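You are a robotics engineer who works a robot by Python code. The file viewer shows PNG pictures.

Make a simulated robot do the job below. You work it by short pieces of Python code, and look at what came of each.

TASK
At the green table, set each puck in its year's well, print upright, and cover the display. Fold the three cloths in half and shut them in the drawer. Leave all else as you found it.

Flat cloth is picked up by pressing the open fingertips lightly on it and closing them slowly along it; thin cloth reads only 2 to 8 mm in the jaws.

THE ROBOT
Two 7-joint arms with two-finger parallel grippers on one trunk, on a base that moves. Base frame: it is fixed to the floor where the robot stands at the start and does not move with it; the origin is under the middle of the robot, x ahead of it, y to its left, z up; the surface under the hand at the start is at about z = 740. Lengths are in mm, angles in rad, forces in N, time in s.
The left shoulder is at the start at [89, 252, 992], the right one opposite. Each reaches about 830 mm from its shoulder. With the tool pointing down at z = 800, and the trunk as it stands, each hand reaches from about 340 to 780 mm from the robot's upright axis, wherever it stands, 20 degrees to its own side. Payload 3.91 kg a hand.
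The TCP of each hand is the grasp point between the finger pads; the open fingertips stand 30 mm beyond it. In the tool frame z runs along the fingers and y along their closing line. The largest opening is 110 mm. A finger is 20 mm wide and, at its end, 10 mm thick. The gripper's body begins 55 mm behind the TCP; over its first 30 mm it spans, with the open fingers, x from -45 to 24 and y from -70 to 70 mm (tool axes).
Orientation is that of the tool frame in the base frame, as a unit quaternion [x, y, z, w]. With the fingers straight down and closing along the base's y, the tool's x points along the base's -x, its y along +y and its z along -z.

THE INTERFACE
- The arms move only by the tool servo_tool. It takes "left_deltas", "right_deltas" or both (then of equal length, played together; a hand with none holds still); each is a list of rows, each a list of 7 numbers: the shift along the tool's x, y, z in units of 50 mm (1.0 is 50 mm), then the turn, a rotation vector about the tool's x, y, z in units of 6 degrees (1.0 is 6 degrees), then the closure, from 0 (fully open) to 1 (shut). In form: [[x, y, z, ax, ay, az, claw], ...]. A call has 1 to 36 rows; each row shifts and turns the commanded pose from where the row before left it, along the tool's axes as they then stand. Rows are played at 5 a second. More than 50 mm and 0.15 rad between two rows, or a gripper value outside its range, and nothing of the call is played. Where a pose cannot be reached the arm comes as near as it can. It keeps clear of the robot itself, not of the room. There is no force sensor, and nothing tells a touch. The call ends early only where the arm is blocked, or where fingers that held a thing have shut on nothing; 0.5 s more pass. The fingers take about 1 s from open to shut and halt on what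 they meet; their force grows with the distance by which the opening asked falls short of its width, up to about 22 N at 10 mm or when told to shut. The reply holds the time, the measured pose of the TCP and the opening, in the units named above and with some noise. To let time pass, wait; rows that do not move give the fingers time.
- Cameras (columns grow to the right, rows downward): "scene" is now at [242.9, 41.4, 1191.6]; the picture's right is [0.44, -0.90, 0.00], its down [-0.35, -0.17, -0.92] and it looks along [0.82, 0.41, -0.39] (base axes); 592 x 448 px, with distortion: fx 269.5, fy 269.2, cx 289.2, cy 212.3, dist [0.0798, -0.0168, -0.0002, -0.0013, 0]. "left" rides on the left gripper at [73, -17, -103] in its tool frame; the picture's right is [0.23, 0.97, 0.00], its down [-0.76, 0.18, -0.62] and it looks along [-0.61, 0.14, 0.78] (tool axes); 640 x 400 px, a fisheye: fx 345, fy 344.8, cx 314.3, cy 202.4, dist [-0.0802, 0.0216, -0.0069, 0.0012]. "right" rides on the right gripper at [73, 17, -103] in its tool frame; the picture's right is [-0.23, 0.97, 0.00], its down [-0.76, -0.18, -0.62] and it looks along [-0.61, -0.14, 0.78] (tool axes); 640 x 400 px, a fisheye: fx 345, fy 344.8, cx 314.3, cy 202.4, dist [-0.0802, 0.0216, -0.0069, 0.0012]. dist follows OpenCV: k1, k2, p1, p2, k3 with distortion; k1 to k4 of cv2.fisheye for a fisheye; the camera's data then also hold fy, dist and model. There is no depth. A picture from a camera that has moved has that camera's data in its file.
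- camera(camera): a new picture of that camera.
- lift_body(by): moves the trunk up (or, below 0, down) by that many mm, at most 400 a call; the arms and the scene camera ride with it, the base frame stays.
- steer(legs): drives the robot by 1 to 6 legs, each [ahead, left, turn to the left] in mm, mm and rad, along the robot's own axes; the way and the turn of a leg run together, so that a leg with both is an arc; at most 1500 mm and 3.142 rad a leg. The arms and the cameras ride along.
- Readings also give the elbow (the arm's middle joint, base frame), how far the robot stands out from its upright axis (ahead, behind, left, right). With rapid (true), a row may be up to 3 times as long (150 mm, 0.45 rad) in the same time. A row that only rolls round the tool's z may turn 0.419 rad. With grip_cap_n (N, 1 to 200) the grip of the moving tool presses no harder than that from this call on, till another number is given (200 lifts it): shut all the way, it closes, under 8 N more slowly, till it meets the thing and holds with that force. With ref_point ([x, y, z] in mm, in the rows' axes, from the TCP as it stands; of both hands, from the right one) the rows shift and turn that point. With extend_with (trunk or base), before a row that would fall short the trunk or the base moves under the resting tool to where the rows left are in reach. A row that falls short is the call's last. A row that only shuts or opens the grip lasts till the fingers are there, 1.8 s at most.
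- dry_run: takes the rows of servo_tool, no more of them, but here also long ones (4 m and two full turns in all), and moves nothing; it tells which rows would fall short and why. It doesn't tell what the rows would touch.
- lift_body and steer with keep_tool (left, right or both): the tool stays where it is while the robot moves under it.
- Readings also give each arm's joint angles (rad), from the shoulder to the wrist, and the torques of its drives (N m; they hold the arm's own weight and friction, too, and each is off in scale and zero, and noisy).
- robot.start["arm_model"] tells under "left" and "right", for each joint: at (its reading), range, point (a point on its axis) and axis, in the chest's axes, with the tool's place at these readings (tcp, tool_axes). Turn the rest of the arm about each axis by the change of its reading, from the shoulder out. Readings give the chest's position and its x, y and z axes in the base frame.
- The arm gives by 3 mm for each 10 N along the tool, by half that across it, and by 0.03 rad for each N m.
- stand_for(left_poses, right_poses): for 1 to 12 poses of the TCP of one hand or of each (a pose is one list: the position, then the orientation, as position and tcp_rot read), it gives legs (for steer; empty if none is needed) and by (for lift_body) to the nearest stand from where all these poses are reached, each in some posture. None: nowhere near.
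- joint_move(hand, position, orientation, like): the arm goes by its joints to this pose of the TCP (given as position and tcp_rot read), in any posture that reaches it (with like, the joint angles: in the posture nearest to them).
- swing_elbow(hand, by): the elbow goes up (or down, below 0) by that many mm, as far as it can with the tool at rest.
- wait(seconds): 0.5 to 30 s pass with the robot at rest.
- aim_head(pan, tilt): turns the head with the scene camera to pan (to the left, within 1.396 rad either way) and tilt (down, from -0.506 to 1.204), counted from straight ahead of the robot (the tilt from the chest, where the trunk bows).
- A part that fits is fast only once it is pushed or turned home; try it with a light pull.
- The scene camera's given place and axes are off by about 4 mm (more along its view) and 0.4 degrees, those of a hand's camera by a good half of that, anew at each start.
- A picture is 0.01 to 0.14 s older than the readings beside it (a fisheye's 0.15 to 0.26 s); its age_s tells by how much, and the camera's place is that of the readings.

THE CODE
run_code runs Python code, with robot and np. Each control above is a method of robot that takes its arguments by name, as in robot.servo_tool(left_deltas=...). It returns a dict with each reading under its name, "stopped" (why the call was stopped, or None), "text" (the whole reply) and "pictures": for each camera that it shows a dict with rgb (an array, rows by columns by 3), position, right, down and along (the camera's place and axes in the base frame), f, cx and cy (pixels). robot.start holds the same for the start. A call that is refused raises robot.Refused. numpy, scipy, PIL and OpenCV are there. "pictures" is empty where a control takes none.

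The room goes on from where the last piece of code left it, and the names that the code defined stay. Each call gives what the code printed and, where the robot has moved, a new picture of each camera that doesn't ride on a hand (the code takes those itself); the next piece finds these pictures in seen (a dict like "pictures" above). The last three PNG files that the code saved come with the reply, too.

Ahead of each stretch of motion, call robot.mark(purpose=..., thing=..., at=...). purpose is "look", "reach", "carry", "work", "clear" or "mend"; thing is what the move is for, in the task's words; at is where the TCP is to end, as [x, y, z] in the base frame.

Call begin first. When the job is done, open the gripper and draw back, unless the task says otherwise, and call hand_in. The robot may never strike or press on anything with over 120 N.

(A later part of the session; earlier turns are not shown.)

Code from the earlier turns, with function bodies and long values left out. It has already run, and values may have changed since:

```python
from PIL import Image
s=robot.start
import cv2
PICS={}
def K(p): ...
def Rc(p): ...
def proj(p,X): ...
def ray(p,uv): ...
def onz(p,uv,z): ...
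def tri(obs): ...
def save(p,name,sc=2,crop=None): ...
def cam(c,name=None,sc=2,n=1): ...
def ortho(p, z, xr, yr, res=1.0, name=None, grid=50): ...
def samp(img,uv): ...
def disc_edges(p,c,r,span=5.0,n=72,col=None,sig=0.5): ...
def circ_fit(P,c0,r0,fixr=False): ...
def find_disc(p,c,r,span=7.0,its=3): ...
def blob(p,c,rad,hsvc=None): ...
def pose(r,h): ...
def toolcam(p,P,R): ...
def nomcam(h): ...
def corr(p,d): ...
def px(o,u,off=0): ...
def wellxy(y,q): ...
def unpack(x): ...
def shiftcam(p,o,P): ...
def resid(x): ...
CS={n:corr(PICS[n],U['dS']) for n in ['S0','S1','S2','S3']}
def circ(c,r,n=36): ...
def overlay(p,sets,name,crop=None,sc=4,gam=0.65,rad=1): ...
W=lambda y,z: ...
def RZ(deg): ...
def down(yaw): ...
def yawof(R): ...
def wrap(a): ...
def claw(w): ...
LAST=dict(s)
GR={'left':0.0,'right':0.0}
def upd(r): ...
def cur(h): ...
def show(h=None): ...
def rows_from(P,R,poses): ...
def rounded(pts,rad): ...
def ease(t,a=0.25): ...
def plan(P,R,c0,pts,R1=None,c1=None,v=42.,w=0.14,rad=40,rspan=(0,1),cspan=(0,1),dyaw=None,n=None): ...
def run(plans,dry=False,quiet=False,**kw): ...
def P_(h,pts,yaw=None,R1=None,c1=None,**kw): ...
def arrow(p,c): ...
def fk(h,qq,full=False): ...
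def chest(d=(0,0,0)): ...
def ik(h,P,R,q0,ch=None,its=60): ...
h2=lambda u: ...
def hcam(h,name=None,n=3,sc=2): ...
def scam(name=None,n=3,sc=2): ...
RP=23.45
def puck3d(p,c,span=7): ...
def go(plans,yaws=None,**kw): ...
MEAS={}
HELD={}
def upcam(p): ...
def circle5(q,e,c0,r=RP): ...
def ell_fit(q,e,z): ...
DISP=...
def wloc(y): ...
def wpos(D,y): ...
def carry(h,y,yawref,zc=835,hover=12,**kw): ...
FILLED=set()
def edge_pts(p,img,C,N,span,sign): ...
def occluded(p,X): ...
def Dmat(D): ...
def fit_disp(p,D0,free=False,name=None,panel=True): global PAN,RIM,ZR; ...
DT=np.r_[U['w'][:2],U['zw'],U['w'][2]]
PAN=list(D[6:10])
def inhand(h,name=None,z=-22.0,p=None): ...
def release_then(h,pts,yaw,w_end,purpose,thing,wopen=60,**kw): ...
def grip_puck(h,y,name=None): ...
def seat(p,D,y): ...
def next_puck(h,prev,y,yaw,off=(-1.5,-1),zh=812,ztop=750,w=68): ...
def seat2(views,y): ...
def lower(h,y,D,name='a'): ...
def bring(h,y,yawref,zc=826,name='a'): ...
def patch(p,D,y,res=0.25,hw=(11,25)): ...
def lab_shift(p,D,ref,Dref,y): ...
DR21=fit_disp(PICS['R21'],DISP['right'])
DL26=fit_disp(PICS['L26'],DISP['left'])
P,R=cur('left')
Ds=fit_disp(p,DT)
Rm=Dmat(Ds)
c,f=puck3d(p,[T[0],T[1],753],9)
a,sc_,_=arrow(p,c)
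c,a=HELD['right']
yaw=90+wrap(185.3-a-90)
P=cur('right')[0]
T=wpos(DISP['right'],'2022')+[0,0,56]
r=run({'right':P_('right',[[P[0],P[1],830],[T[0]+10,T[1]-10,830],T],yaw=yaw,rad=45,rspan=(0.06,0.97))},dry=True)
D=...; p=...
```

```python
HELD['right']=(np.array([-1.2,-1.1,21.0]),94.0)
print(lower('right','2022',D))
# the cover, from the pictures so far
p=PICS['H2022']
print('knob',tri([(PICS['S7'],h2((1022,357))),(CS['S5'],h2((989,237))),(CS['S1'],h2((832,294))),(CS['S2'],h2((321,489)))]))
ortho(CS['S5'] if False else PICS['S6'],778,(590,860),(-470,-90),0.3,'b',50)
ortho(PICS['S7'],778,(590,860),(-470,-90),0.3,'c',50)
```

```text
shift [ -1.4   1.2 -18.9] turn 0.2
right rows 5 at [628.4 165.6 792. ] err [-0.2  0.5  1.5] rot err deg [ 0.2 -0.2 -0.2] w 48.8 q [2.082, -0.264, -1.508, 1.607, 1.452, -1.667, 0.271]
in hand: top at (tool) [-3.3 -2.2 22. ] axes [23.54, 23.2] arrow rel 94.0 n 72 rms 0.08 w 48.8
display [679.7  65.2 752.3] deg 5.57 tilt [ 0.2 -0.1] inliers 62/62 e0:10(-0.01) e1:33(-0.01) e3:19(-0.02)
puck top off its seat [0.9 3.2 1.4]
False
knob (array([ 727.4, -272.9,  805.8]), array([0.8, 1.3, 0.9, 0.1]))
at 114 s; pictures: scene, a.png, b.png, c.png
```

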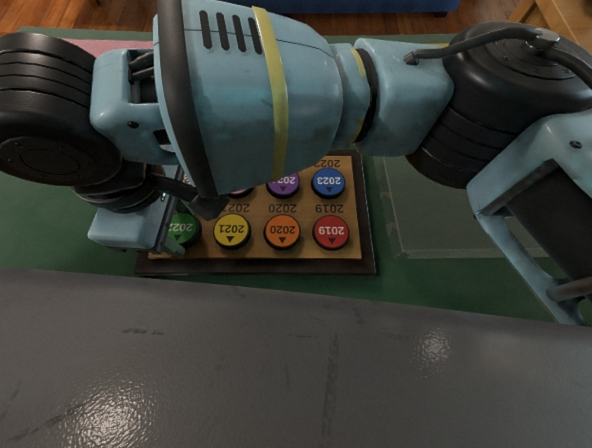

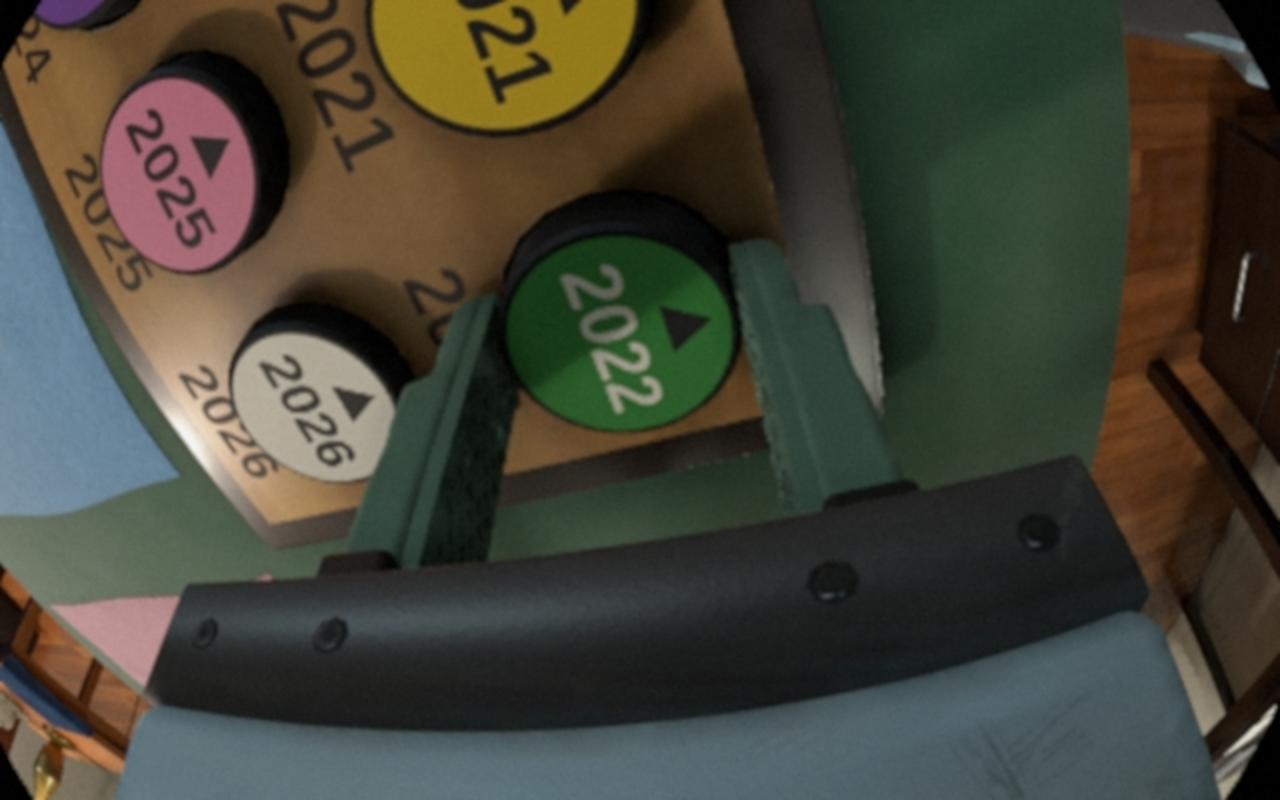

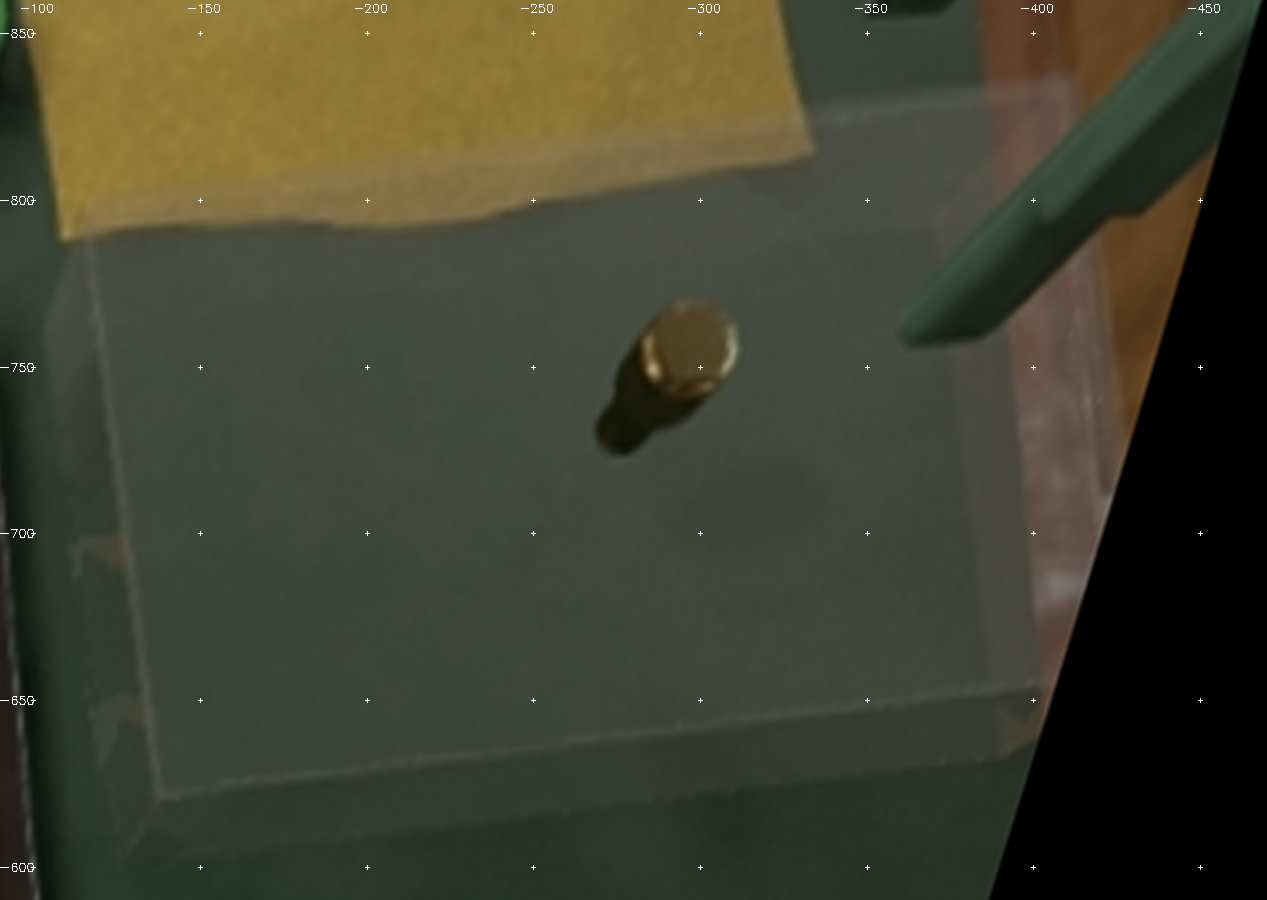

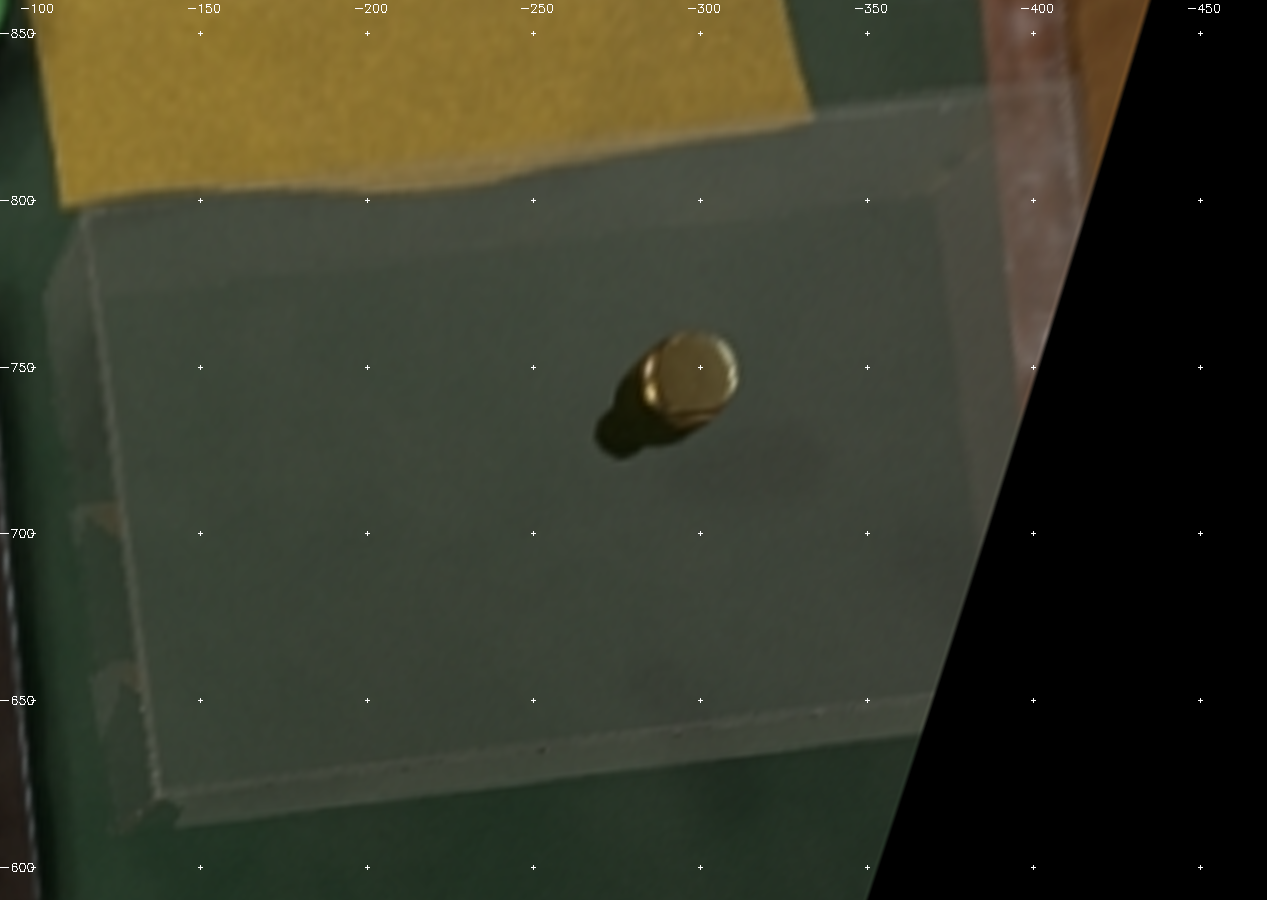

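```python
P=cur('right')[0]
release_then('right',[[P[0],P[1],862],[729,-274,852]],35,54,'reach','cover',prev='2022 puck',rad=45); FILLED.add('2022')
p=scam('S8',n=6); Ds=fit_disp(p,DT); Rm=Dmat(Ds)
overlay(p,[Ds[:3]+np.vstack([circ(wloc(y)+[0,0,16.5],RP) for y in FILLED])@Rm.T],'a',(130,140,385,280),5,0.7)
for y in sorted(FILLED):
    c0=Ds[:3]+Rm@(wloc(y)+[0,0,16.5]); f=find_disc(p,c0,RP,4); print(y,Rm.T@(f['c']-c0),round(f['r'],2),'print off %.0f'%wrap(arrow(p,f['c'])[0]-185.2))
p=hcam('right','HC',n=8); overlay(p,[],'HC',None,2,0.7)
ortho(p,775,(590,860),(-470,-90),0.3,'c',50)
```

```text
right rows 16 at [628.6 164.6 803.1] err [-100.4  438.6  -48.9] rot err deg [ 0.3  0.1 56.1] w 59.7 q [2.049, -0.267, -1.449, 1.607, 1.428, -1.735, 0.264]
display [675.7  64.  757.1] deg 4.74 tilt [0. 0.] inliers 106/106 e0:55(0.01) e1:10(-0.01) e2:40(0.01) e3:1(0.32)
2019 [-1.8  0.9 -0. ] 23.01 print off -0
2020 [-0.9 -1.  -0. ] 23.11 print off -0
2021 [ 0.   0.5 -0. ] 23.14 print off -1
2022 [-1.1 -0.1 -0. ] 22.7 print off -1
2023 [-1.5  0.3 -0. ] 22.97 print off -0
2024 [-1.  -0.9 -0. ] 22.73 print off -3
2025 [3.9 1.3 0. ] 26.84 print off -172
2026 [ 0.8  3.  -0. ] 23.97 print off -100
at 115 s; pictures: scene, a.png, HC.png, c.png
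```

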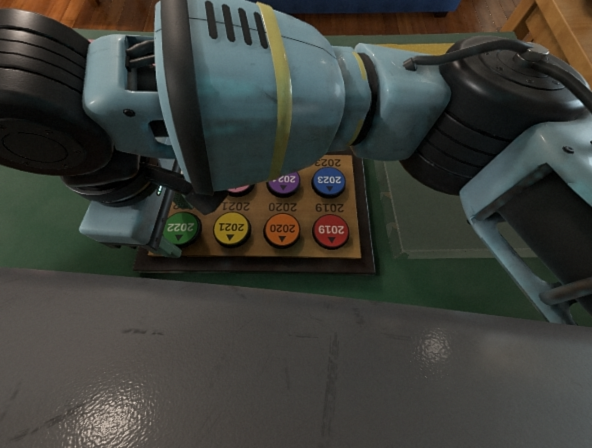

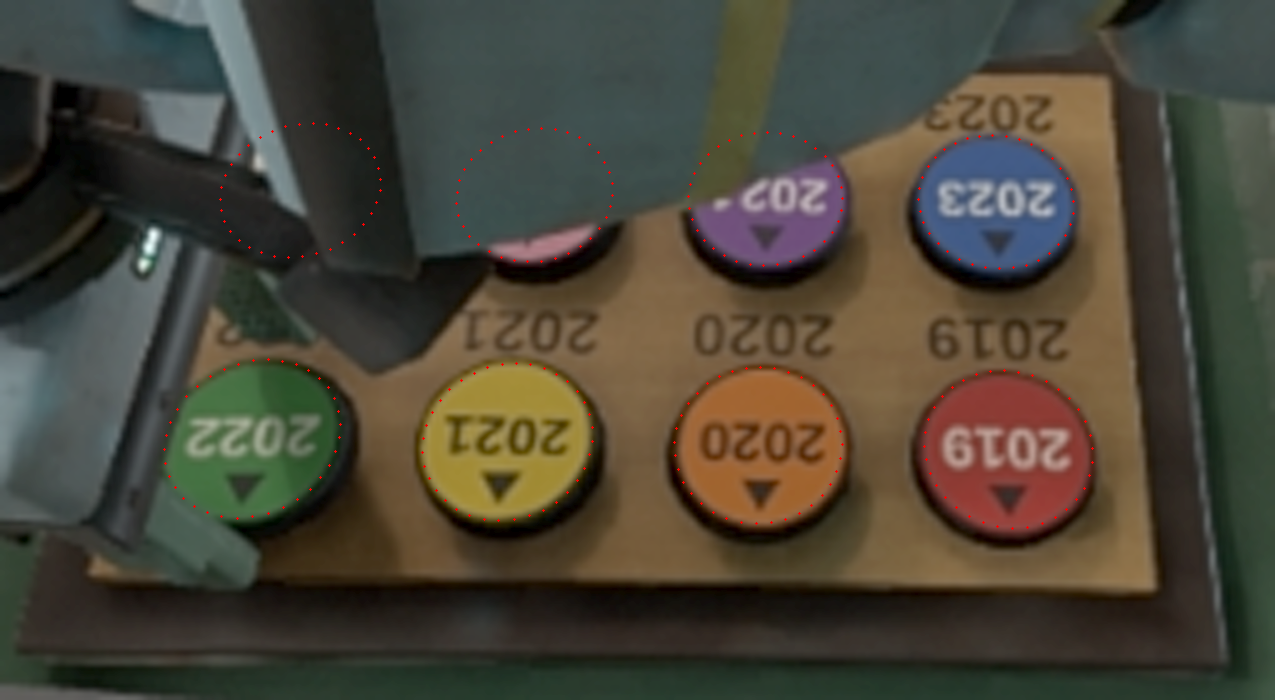

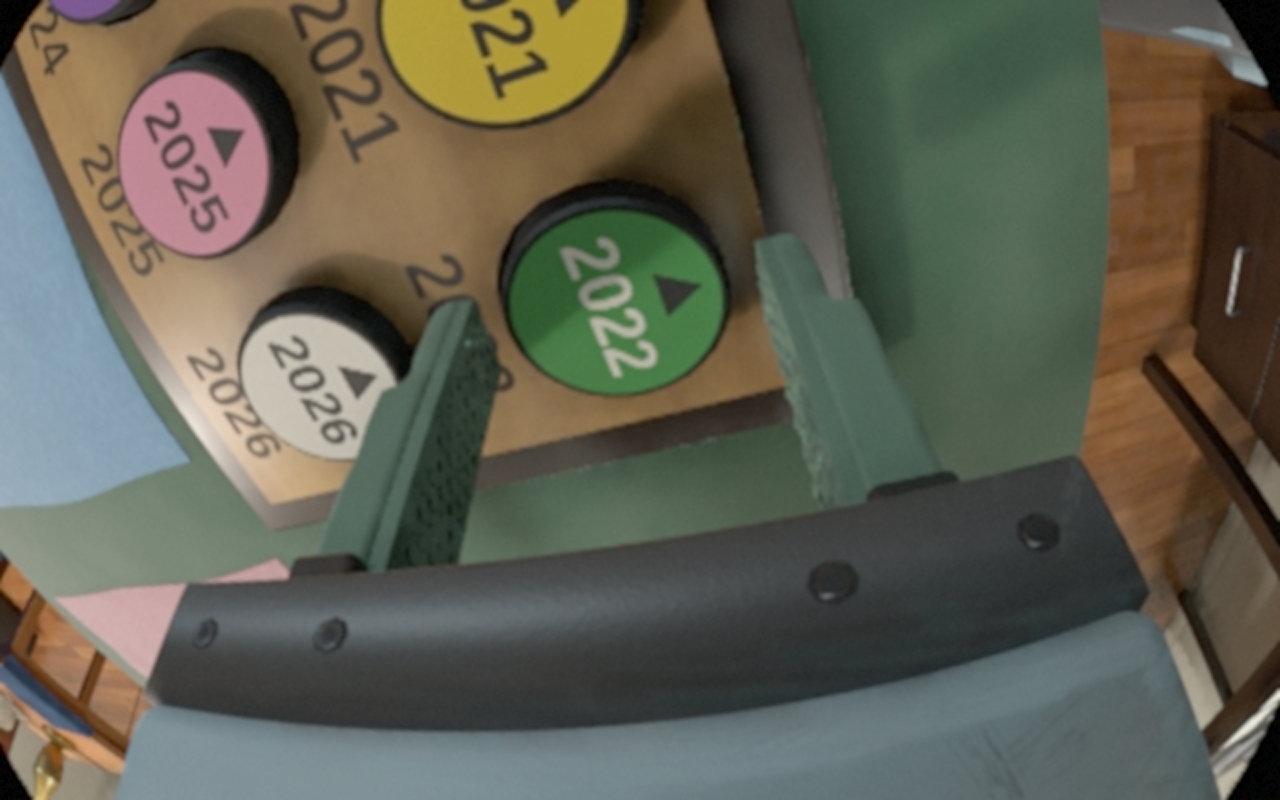

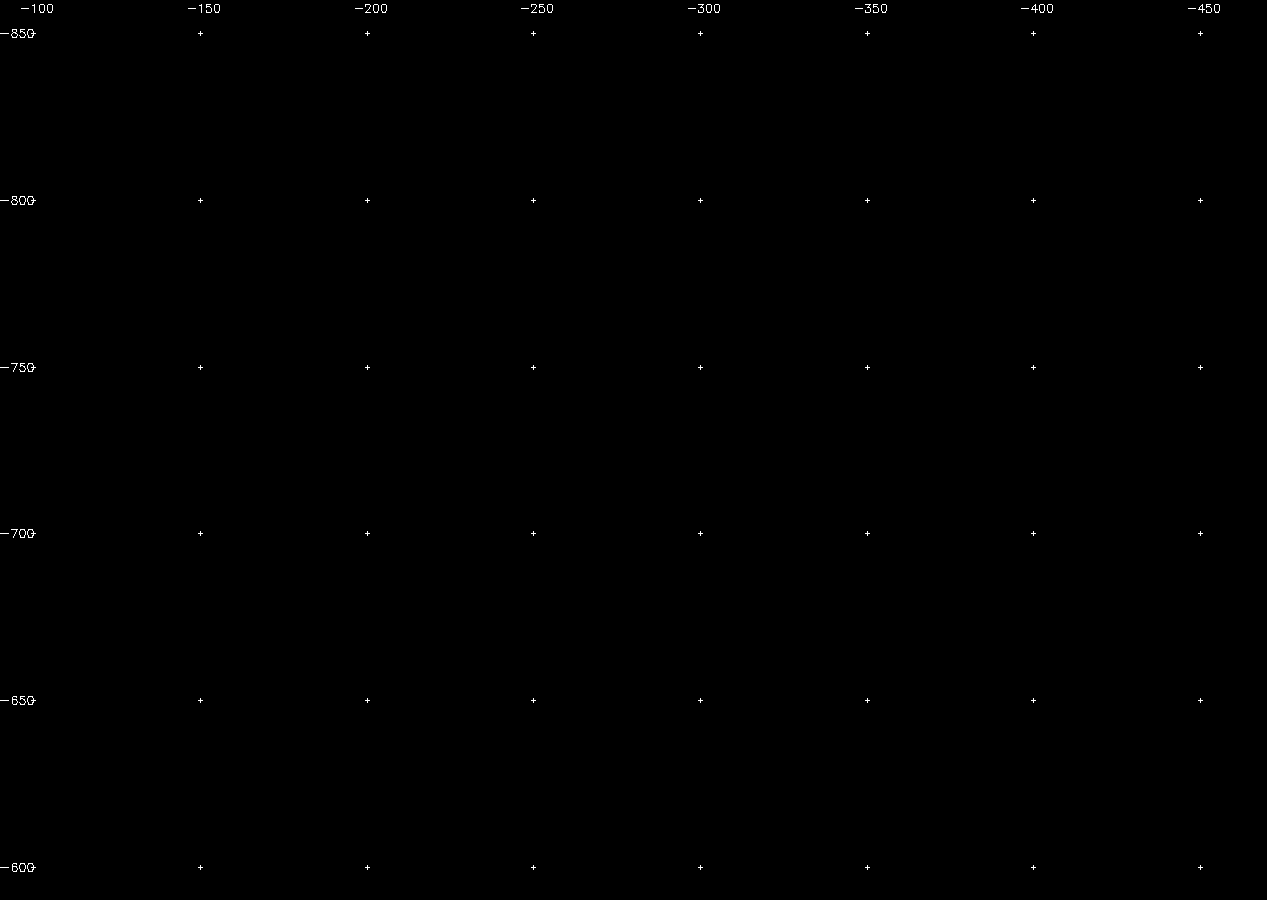

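```python
print(LAST['text']); print([k for k in LAST if k not in s])
P=cur('right')[0]
for pts in ([[P[0],P[1],862],[729,-274,852]],[[P[0]+8,P[1]-10,830],[660,60,862],[729,-274,852]],[[P[0]+25,P[1]-25,835],[680,30,862],[729,-274,852]]):
    run({'right':P_('right',pts,yaw=35,c1=claw(54),rad=40,rspan=(0.04,1))},dry=True)
```

```text
time_s: 115.5
left_position: [659.1, 346.2, 887.2]
left_tcp_rot: [-0.044, 0.999, 0.001, -0.003]
left_gripper_width: 67.5
left_joint angles: [2.37, 1.389, -1.431, 2.318, 1.805, -1.775, 1.044]
left_joint torques: [8.78, -2.75, 7.29, -1.39, 0.19, -0.28, 0.11]
left_elbow: [462.9, 574.1, 1010.0]
right_position: [628.6, 164.6, 803.1]
right_tcp_rot: [0.714, -0.7, -0.003, 0.0]
right_gripper_width: 59.7
right_joint angles: [2.049, -0.267, -1.449, 1.607, 1.428, -1.735, 0.264]
right_joint torques: [14.74, -2.23, 8.34, 1.41, -0.21, -0.28, 0.01]
right_elbow: [684.9, -136.0, 945.9]
right hand out of reach, approached as far as the arm can: row 2 (row 2: the arm would meet the robot's body; short by 8.0 mm and 0.0 rad)
right joints allow a turn about the tool's z of: [2.269, 0.0]
trunk travel left (down, up): [-250.0, 264.0]
robot x, y, heading: [287.2, 0.7, 0.001]
stands out: [470.0, 320.0, 640.0, 320.0]
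chest position: [359.1, 0.0, 1002.3]
chest axes: [[0.8065, -0.0004, -0.5912], [0.0005, 1.0, 0.0], [0.5912, -0.0002, 0.8065]]
head pan, tilt: [0.099, 1.15]
['taken', "left joints allow a turn about the tool's z of", "right joints allow a turn about the tool's z of", 'right hand out of reach, approached as far as the arm can']
right hand would fall short: row 1, 2 (row 1: the arm would meet the robot's body; short by 5.0 mm and 0.0 rad; another posture of the arm reaches the last pose; with extend_with the robot looks for a place from which the rows are in reach)
every row is in reach
every row is in reach
at 115 s; pictures: scene
```

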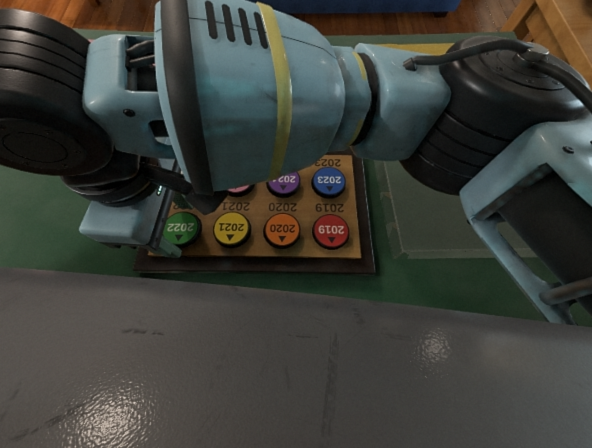

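```python
_run=run
def run(plans,dry=False,**kw):
    r=_run(plans,dry=dry,**kw)
    if not dry:
        for l in r['text'].split('\n'):
            if 'out of reach' in l or 'block' in l or 'short' in l: print('!!',l); r['short']=True
    return r
robot.mark(purpose='reach',thing='cover',at=[729,-274,852])
r=go({'right':P_('right',[[P[0]+8,P[1]-10,830],[660,60,862],[729,-274,852]],yaw=35,c1=claw(54),rad=40,rspan=(0.04,1))},{'right':35})
p=scam('S8',n=6); Ds=fit_disp(p,DT); Rm=Dmat(Ds)
overlay(p,[Ds[:3]+np.vstack([circ(wloc(y)+[0,0,16.5],RP) for y in FILLED])@Rm.T],'a',(130,140,385,280),5,0.7)
for y in sorted(FILLED):
    c0=Ds[:3]+Rm@(wloc(y)+[0,0,16.5]); f=find_disc(p,c0,RP,4); print(y,Rm.T@(f['c']-c0),round(f['r'],2),'print off %.0f'%wrap(arrow(p,f['c'])[0]-185.2))
p=hcam('right','HC',n=8); overlay(p,[],'HC',None,2,0.7)
ortho(p,775,(590,860),(-470,-90),0.3,'c',50)
```

```text
right rows 15 at [ 730.1 -272.9  853.8] err [1.1 1.1 1.8] rot err deg [-0.2 -0.2  0.2] w 53.4 q [2.124, 1.052, -1.309, 2.145, 1.642, -1.758, 0.48]
display [676.2  63.8 756.3] deg 4.64 tilt [-0.  0.] inliers 222/222 e0:71(-0.00) e1:71(-0.00) e2:40(0.00) e3:40(-0.01)
2019 [-1.8  0.8 -0. ] 23.09 print off -0
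2020 [-1.  -0.9 -0. ] 23.2 print off -1
2021 [-0.1  0.9  0. ] 23.23 print off -1
2022 [-1.4  0.4 -0. ] 23.1 print off -0
2023 [-1.3  0.3 -0. ] 23.06 print off -0
2024 [-1.1 -0.7 -0. ] 22.64 print off -2
2025 [0.1 0.8 0. ] 23.14 print off -1
2026 [-1.  -0.4 -0. ] 23.22 print off -3
at 119 s; pictures: scene, a.png, HC.png, c.png
```

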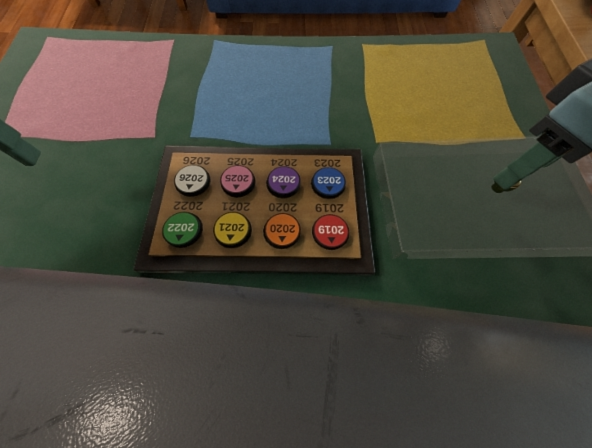

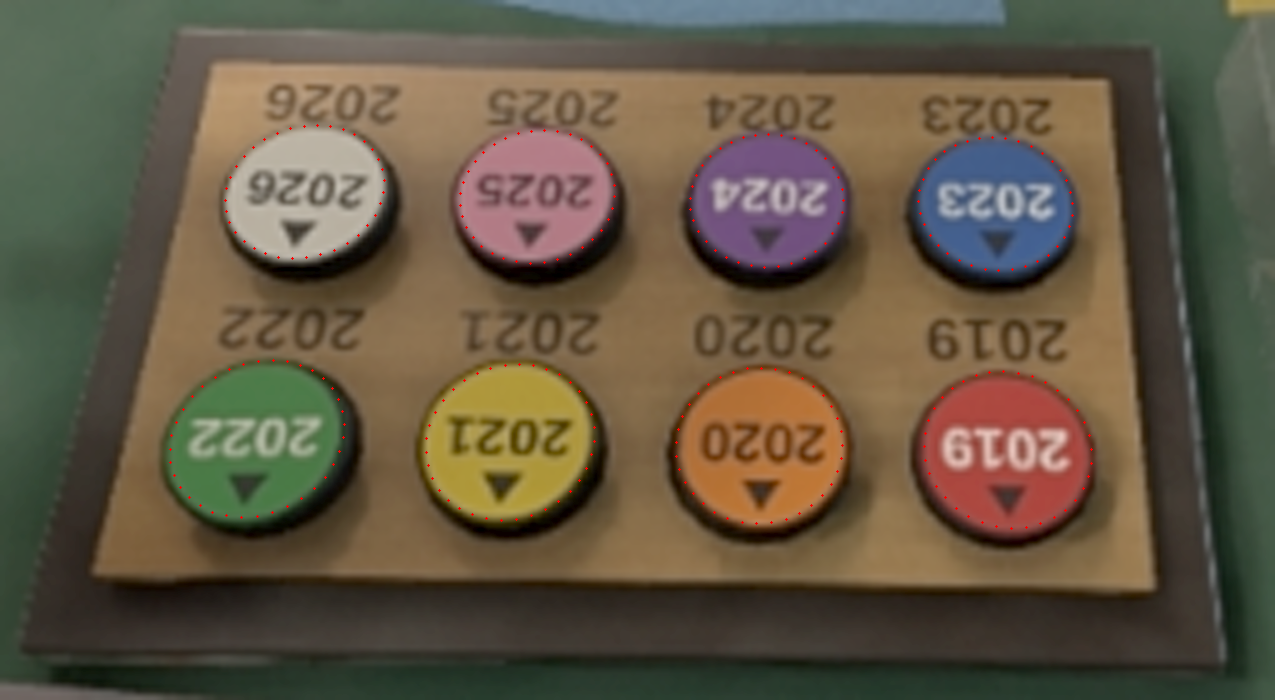

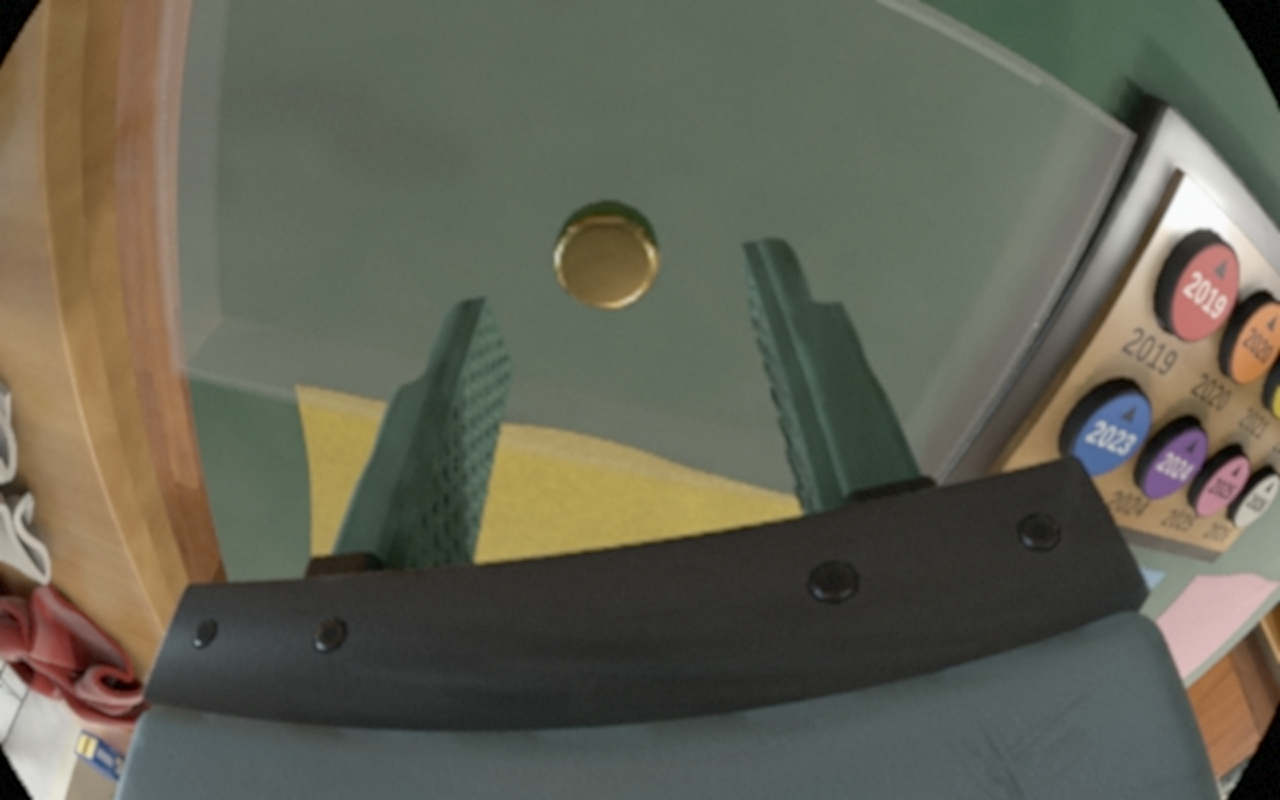

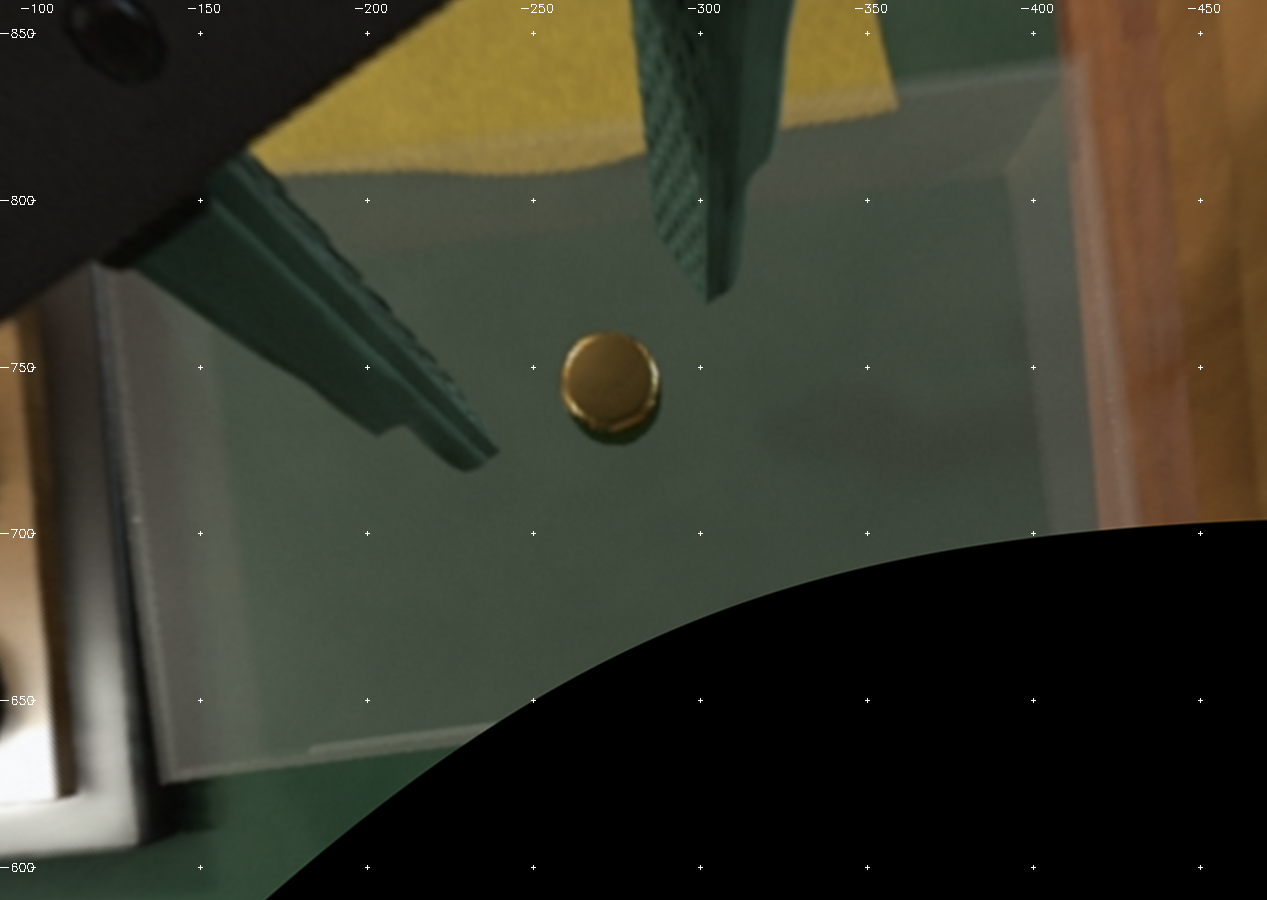

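```python
T=np.array([732.8,-277,811.]); P,R=cur('right')
ps=P_('right',[[T[0],T[1],P[2]-14],T],yaw=35,v=16,rad=12); ps+=[ps[-1],(ps[-1][0],ps[-1][1],claw(12))]
robot.mark(purpose='reach',thing='cover',at=T.round().tolist())
go({'right':ps},grip_cap_n=200); show('right'); print(LAST['right_joint torques'])
p=hcam('right','HC2',n=10); overlay(p,[],'HC2',None,2,0.7)
def enh(im,lo=2,hi=98):
    g=im.astype(float); m=g.sum(2)>0; a,b=np.percentile(g[m],[lo,hi]); return np.clip((g-a)/(b-a),0,1)**0.7*255
def ortho_loc(p,C,ang,z,hx,hy,res):
    xs=np.arange(hx,-hx,-res); ys=np.arange(hy,-hy,-res); X,Y=np.meshgrid(xs,ys,indexing='ij')
    Pw=np.c_[X.ravel(),Y.ravel(),0*X.ravel()]@RZ(ang).T+[C[0],C[1],z]; uv=proj(p,Pw).astype(np.float32)
    return cv2.remap(p['rgb'],uv[:,0].reshape(X.shape),uv[:,1].reshape(X.shape),cv2.INTER_CUBIC)
def box_view(p,C,ang,z,name,L=150.,Wd=90.):
    im=np.ascontiguousarray(enh(ortho_loc(p,C,ang,z,115,175,0.25)).astype(np.uint8))
    for x in np.arange(-Wd,Wd+.1,10):
        for y in(-L,L): cv2.circle(im,(int(round((175-y)*4)),int(round((115-x)*4))),1,(255,0,0),-1)
    for y in np.arange(-L,L+.1,10):
        for x in(-Wd,Wd): cv2.circle(im,(int(round((175-y)*4)),int(round((115-x)*4))),1,(255,0,0),-1)
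    Image.fromarray(im).save(name+'.png')
box_view(p,[733,-277],7.5,775,'b'); box_view(PICS['HC'],[733,-277],7.5,775,'c')
```

```text
right rows 6 at [ 732.5 -277.2  811.3] err [-0.3 -0.2  0.3] rot err deg [ 0.  -0.1 -0.2] w 25.4 q [2.033, 1.072, -1.342, 2.149, 1.546, -1.679, 0.459]
right [ 732.5 -277.2  811.3] yaw 34.8 z-axis [0.002, 0.001, -1.0] w 25.4 q [2.033, 1.072, -1.342, 2.149, 1.546, -1.679, 0.459] elbow [558.0, -530.2, 968.1]
t 120.6 stopped None chest [358.7, -0.1, 1004.2] base [287.2, 0.7, 0.001]
[14.22, 1.17, 7.49, 0.43, -0.24, -0.17, -0.1]
at 121 s; pictures: scene, HC2.png, b.png, c.png
```

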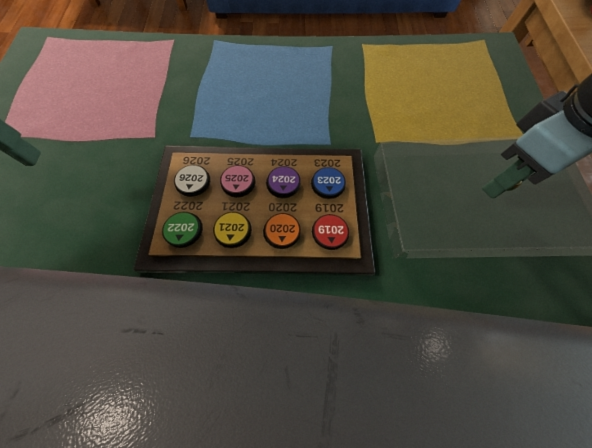

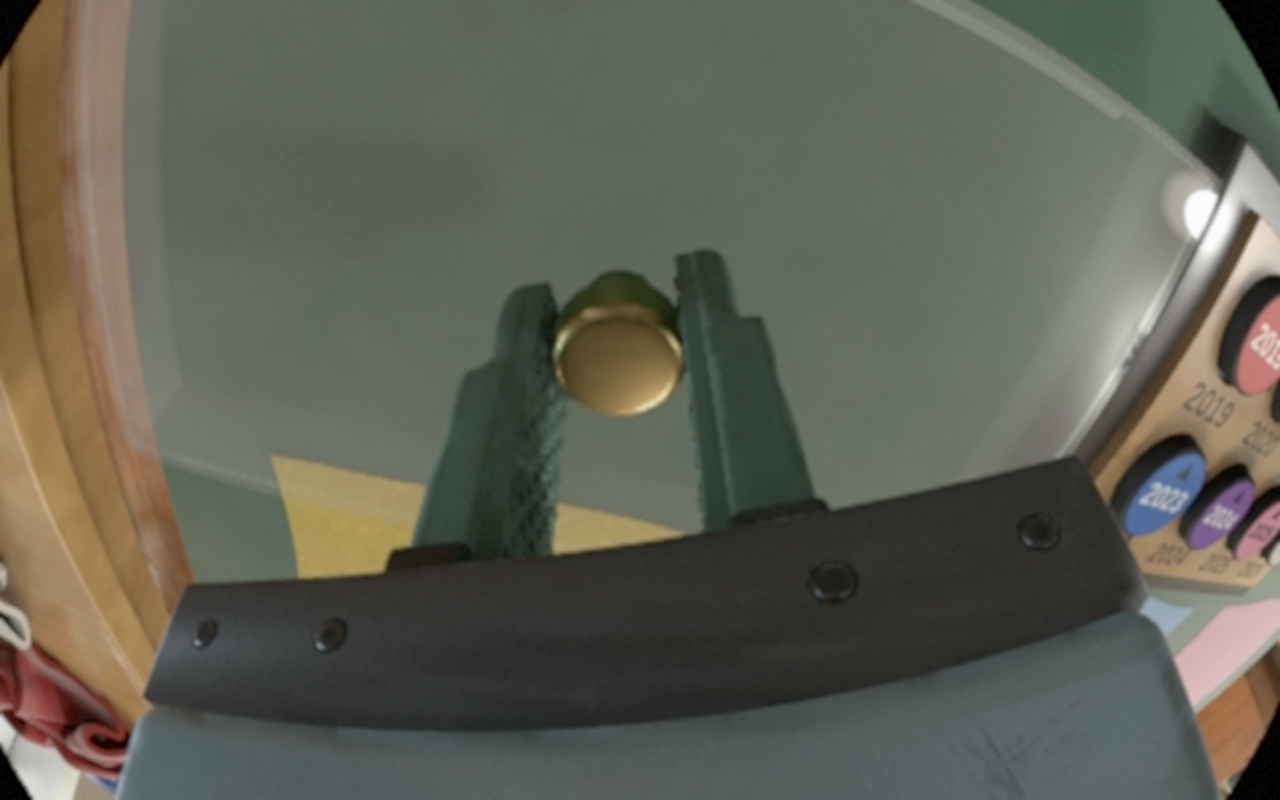

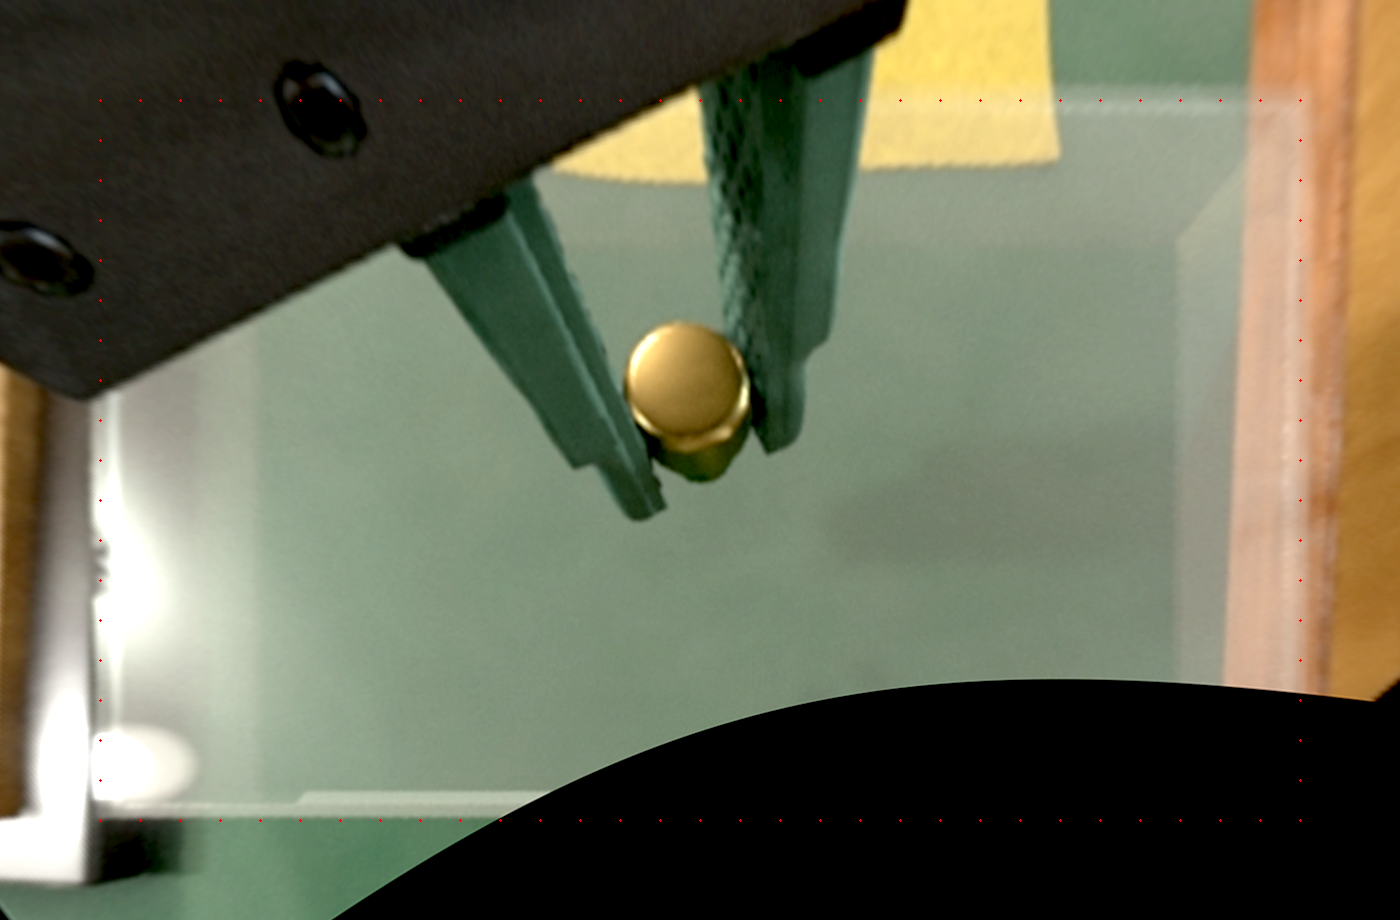

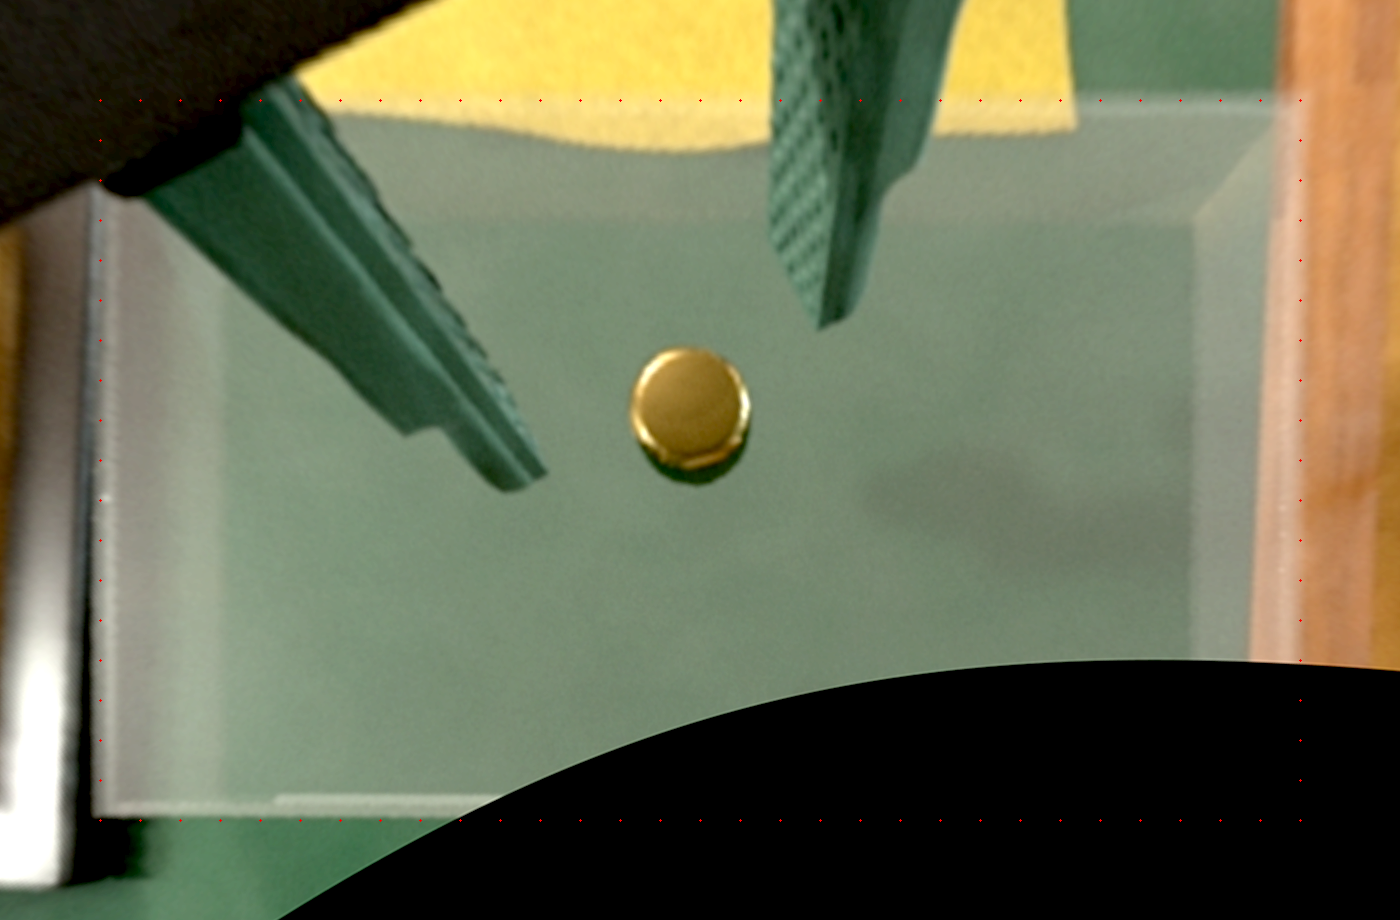

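```python
P,R=cur('right'); CC=R.T@(np.array([734.3,-277.2,737.3])-P); CA=7.5-yawof(R); print(CC,CA)
Dg=np.array([682.0,64.6,752.6,np.radians(4.85)]); PC=np.array([(PAN[0]+PAN[1])/2,(PAN[2]+PAN[3])/2,0])
yaw=4.85-CA; R1=down(yaw); T=Dg[:3]+RZ(4.85)@PC+[0,0,17]-R1@CC; print(T,yaw)
ps=P_('right',[[P[0],P[1],868],[T[0],T[1]-10,868],T],yaw=yaw,rad=35,v=30,rspan=(0.15,0.9))
r=run({'right':ps},dry=True)
if 'every row' in r['text']:
    robot.mark(purpose='carry',thing='cover',at=T.round().tolist())
    go({'right':ps},{'right':yaw})
    p=hcam('right','HC3',n=10); overlay(p,[],'HC3',None,2,0.7); p['held']=False; D=fit_disp(p,Dg)
    P,R=cur('right'); box_view(p,P+R@CC,yawof(R)+CA,(P+R@CC)[2]+37.7,'b'); scam('S9')
```

```text
[-1.3 -1.  74. ] -27.303808552969144
[688.5  65.8 843.6] 32.153808552969146
every row is in reach
right rows 18 at [687.3  66.4 843.5] err [-1.2  0.6 -0.1] rot err deg [-0.4  0.1  0.1] w 25.4 q [2.199, 0.047, -1.445, 1.784, 1.597, -1.7, 1.173]
display [681.4  64.7 753.1] deg 4.64 tilt [ 0.1 -0.2] inliers 92/92 e0:12(-0.01) e1:31(0.00) e2:32(0.01) e3:17(0.00)
at 125 s; pictures: scene, HC3.png, b.png, S9.png
```

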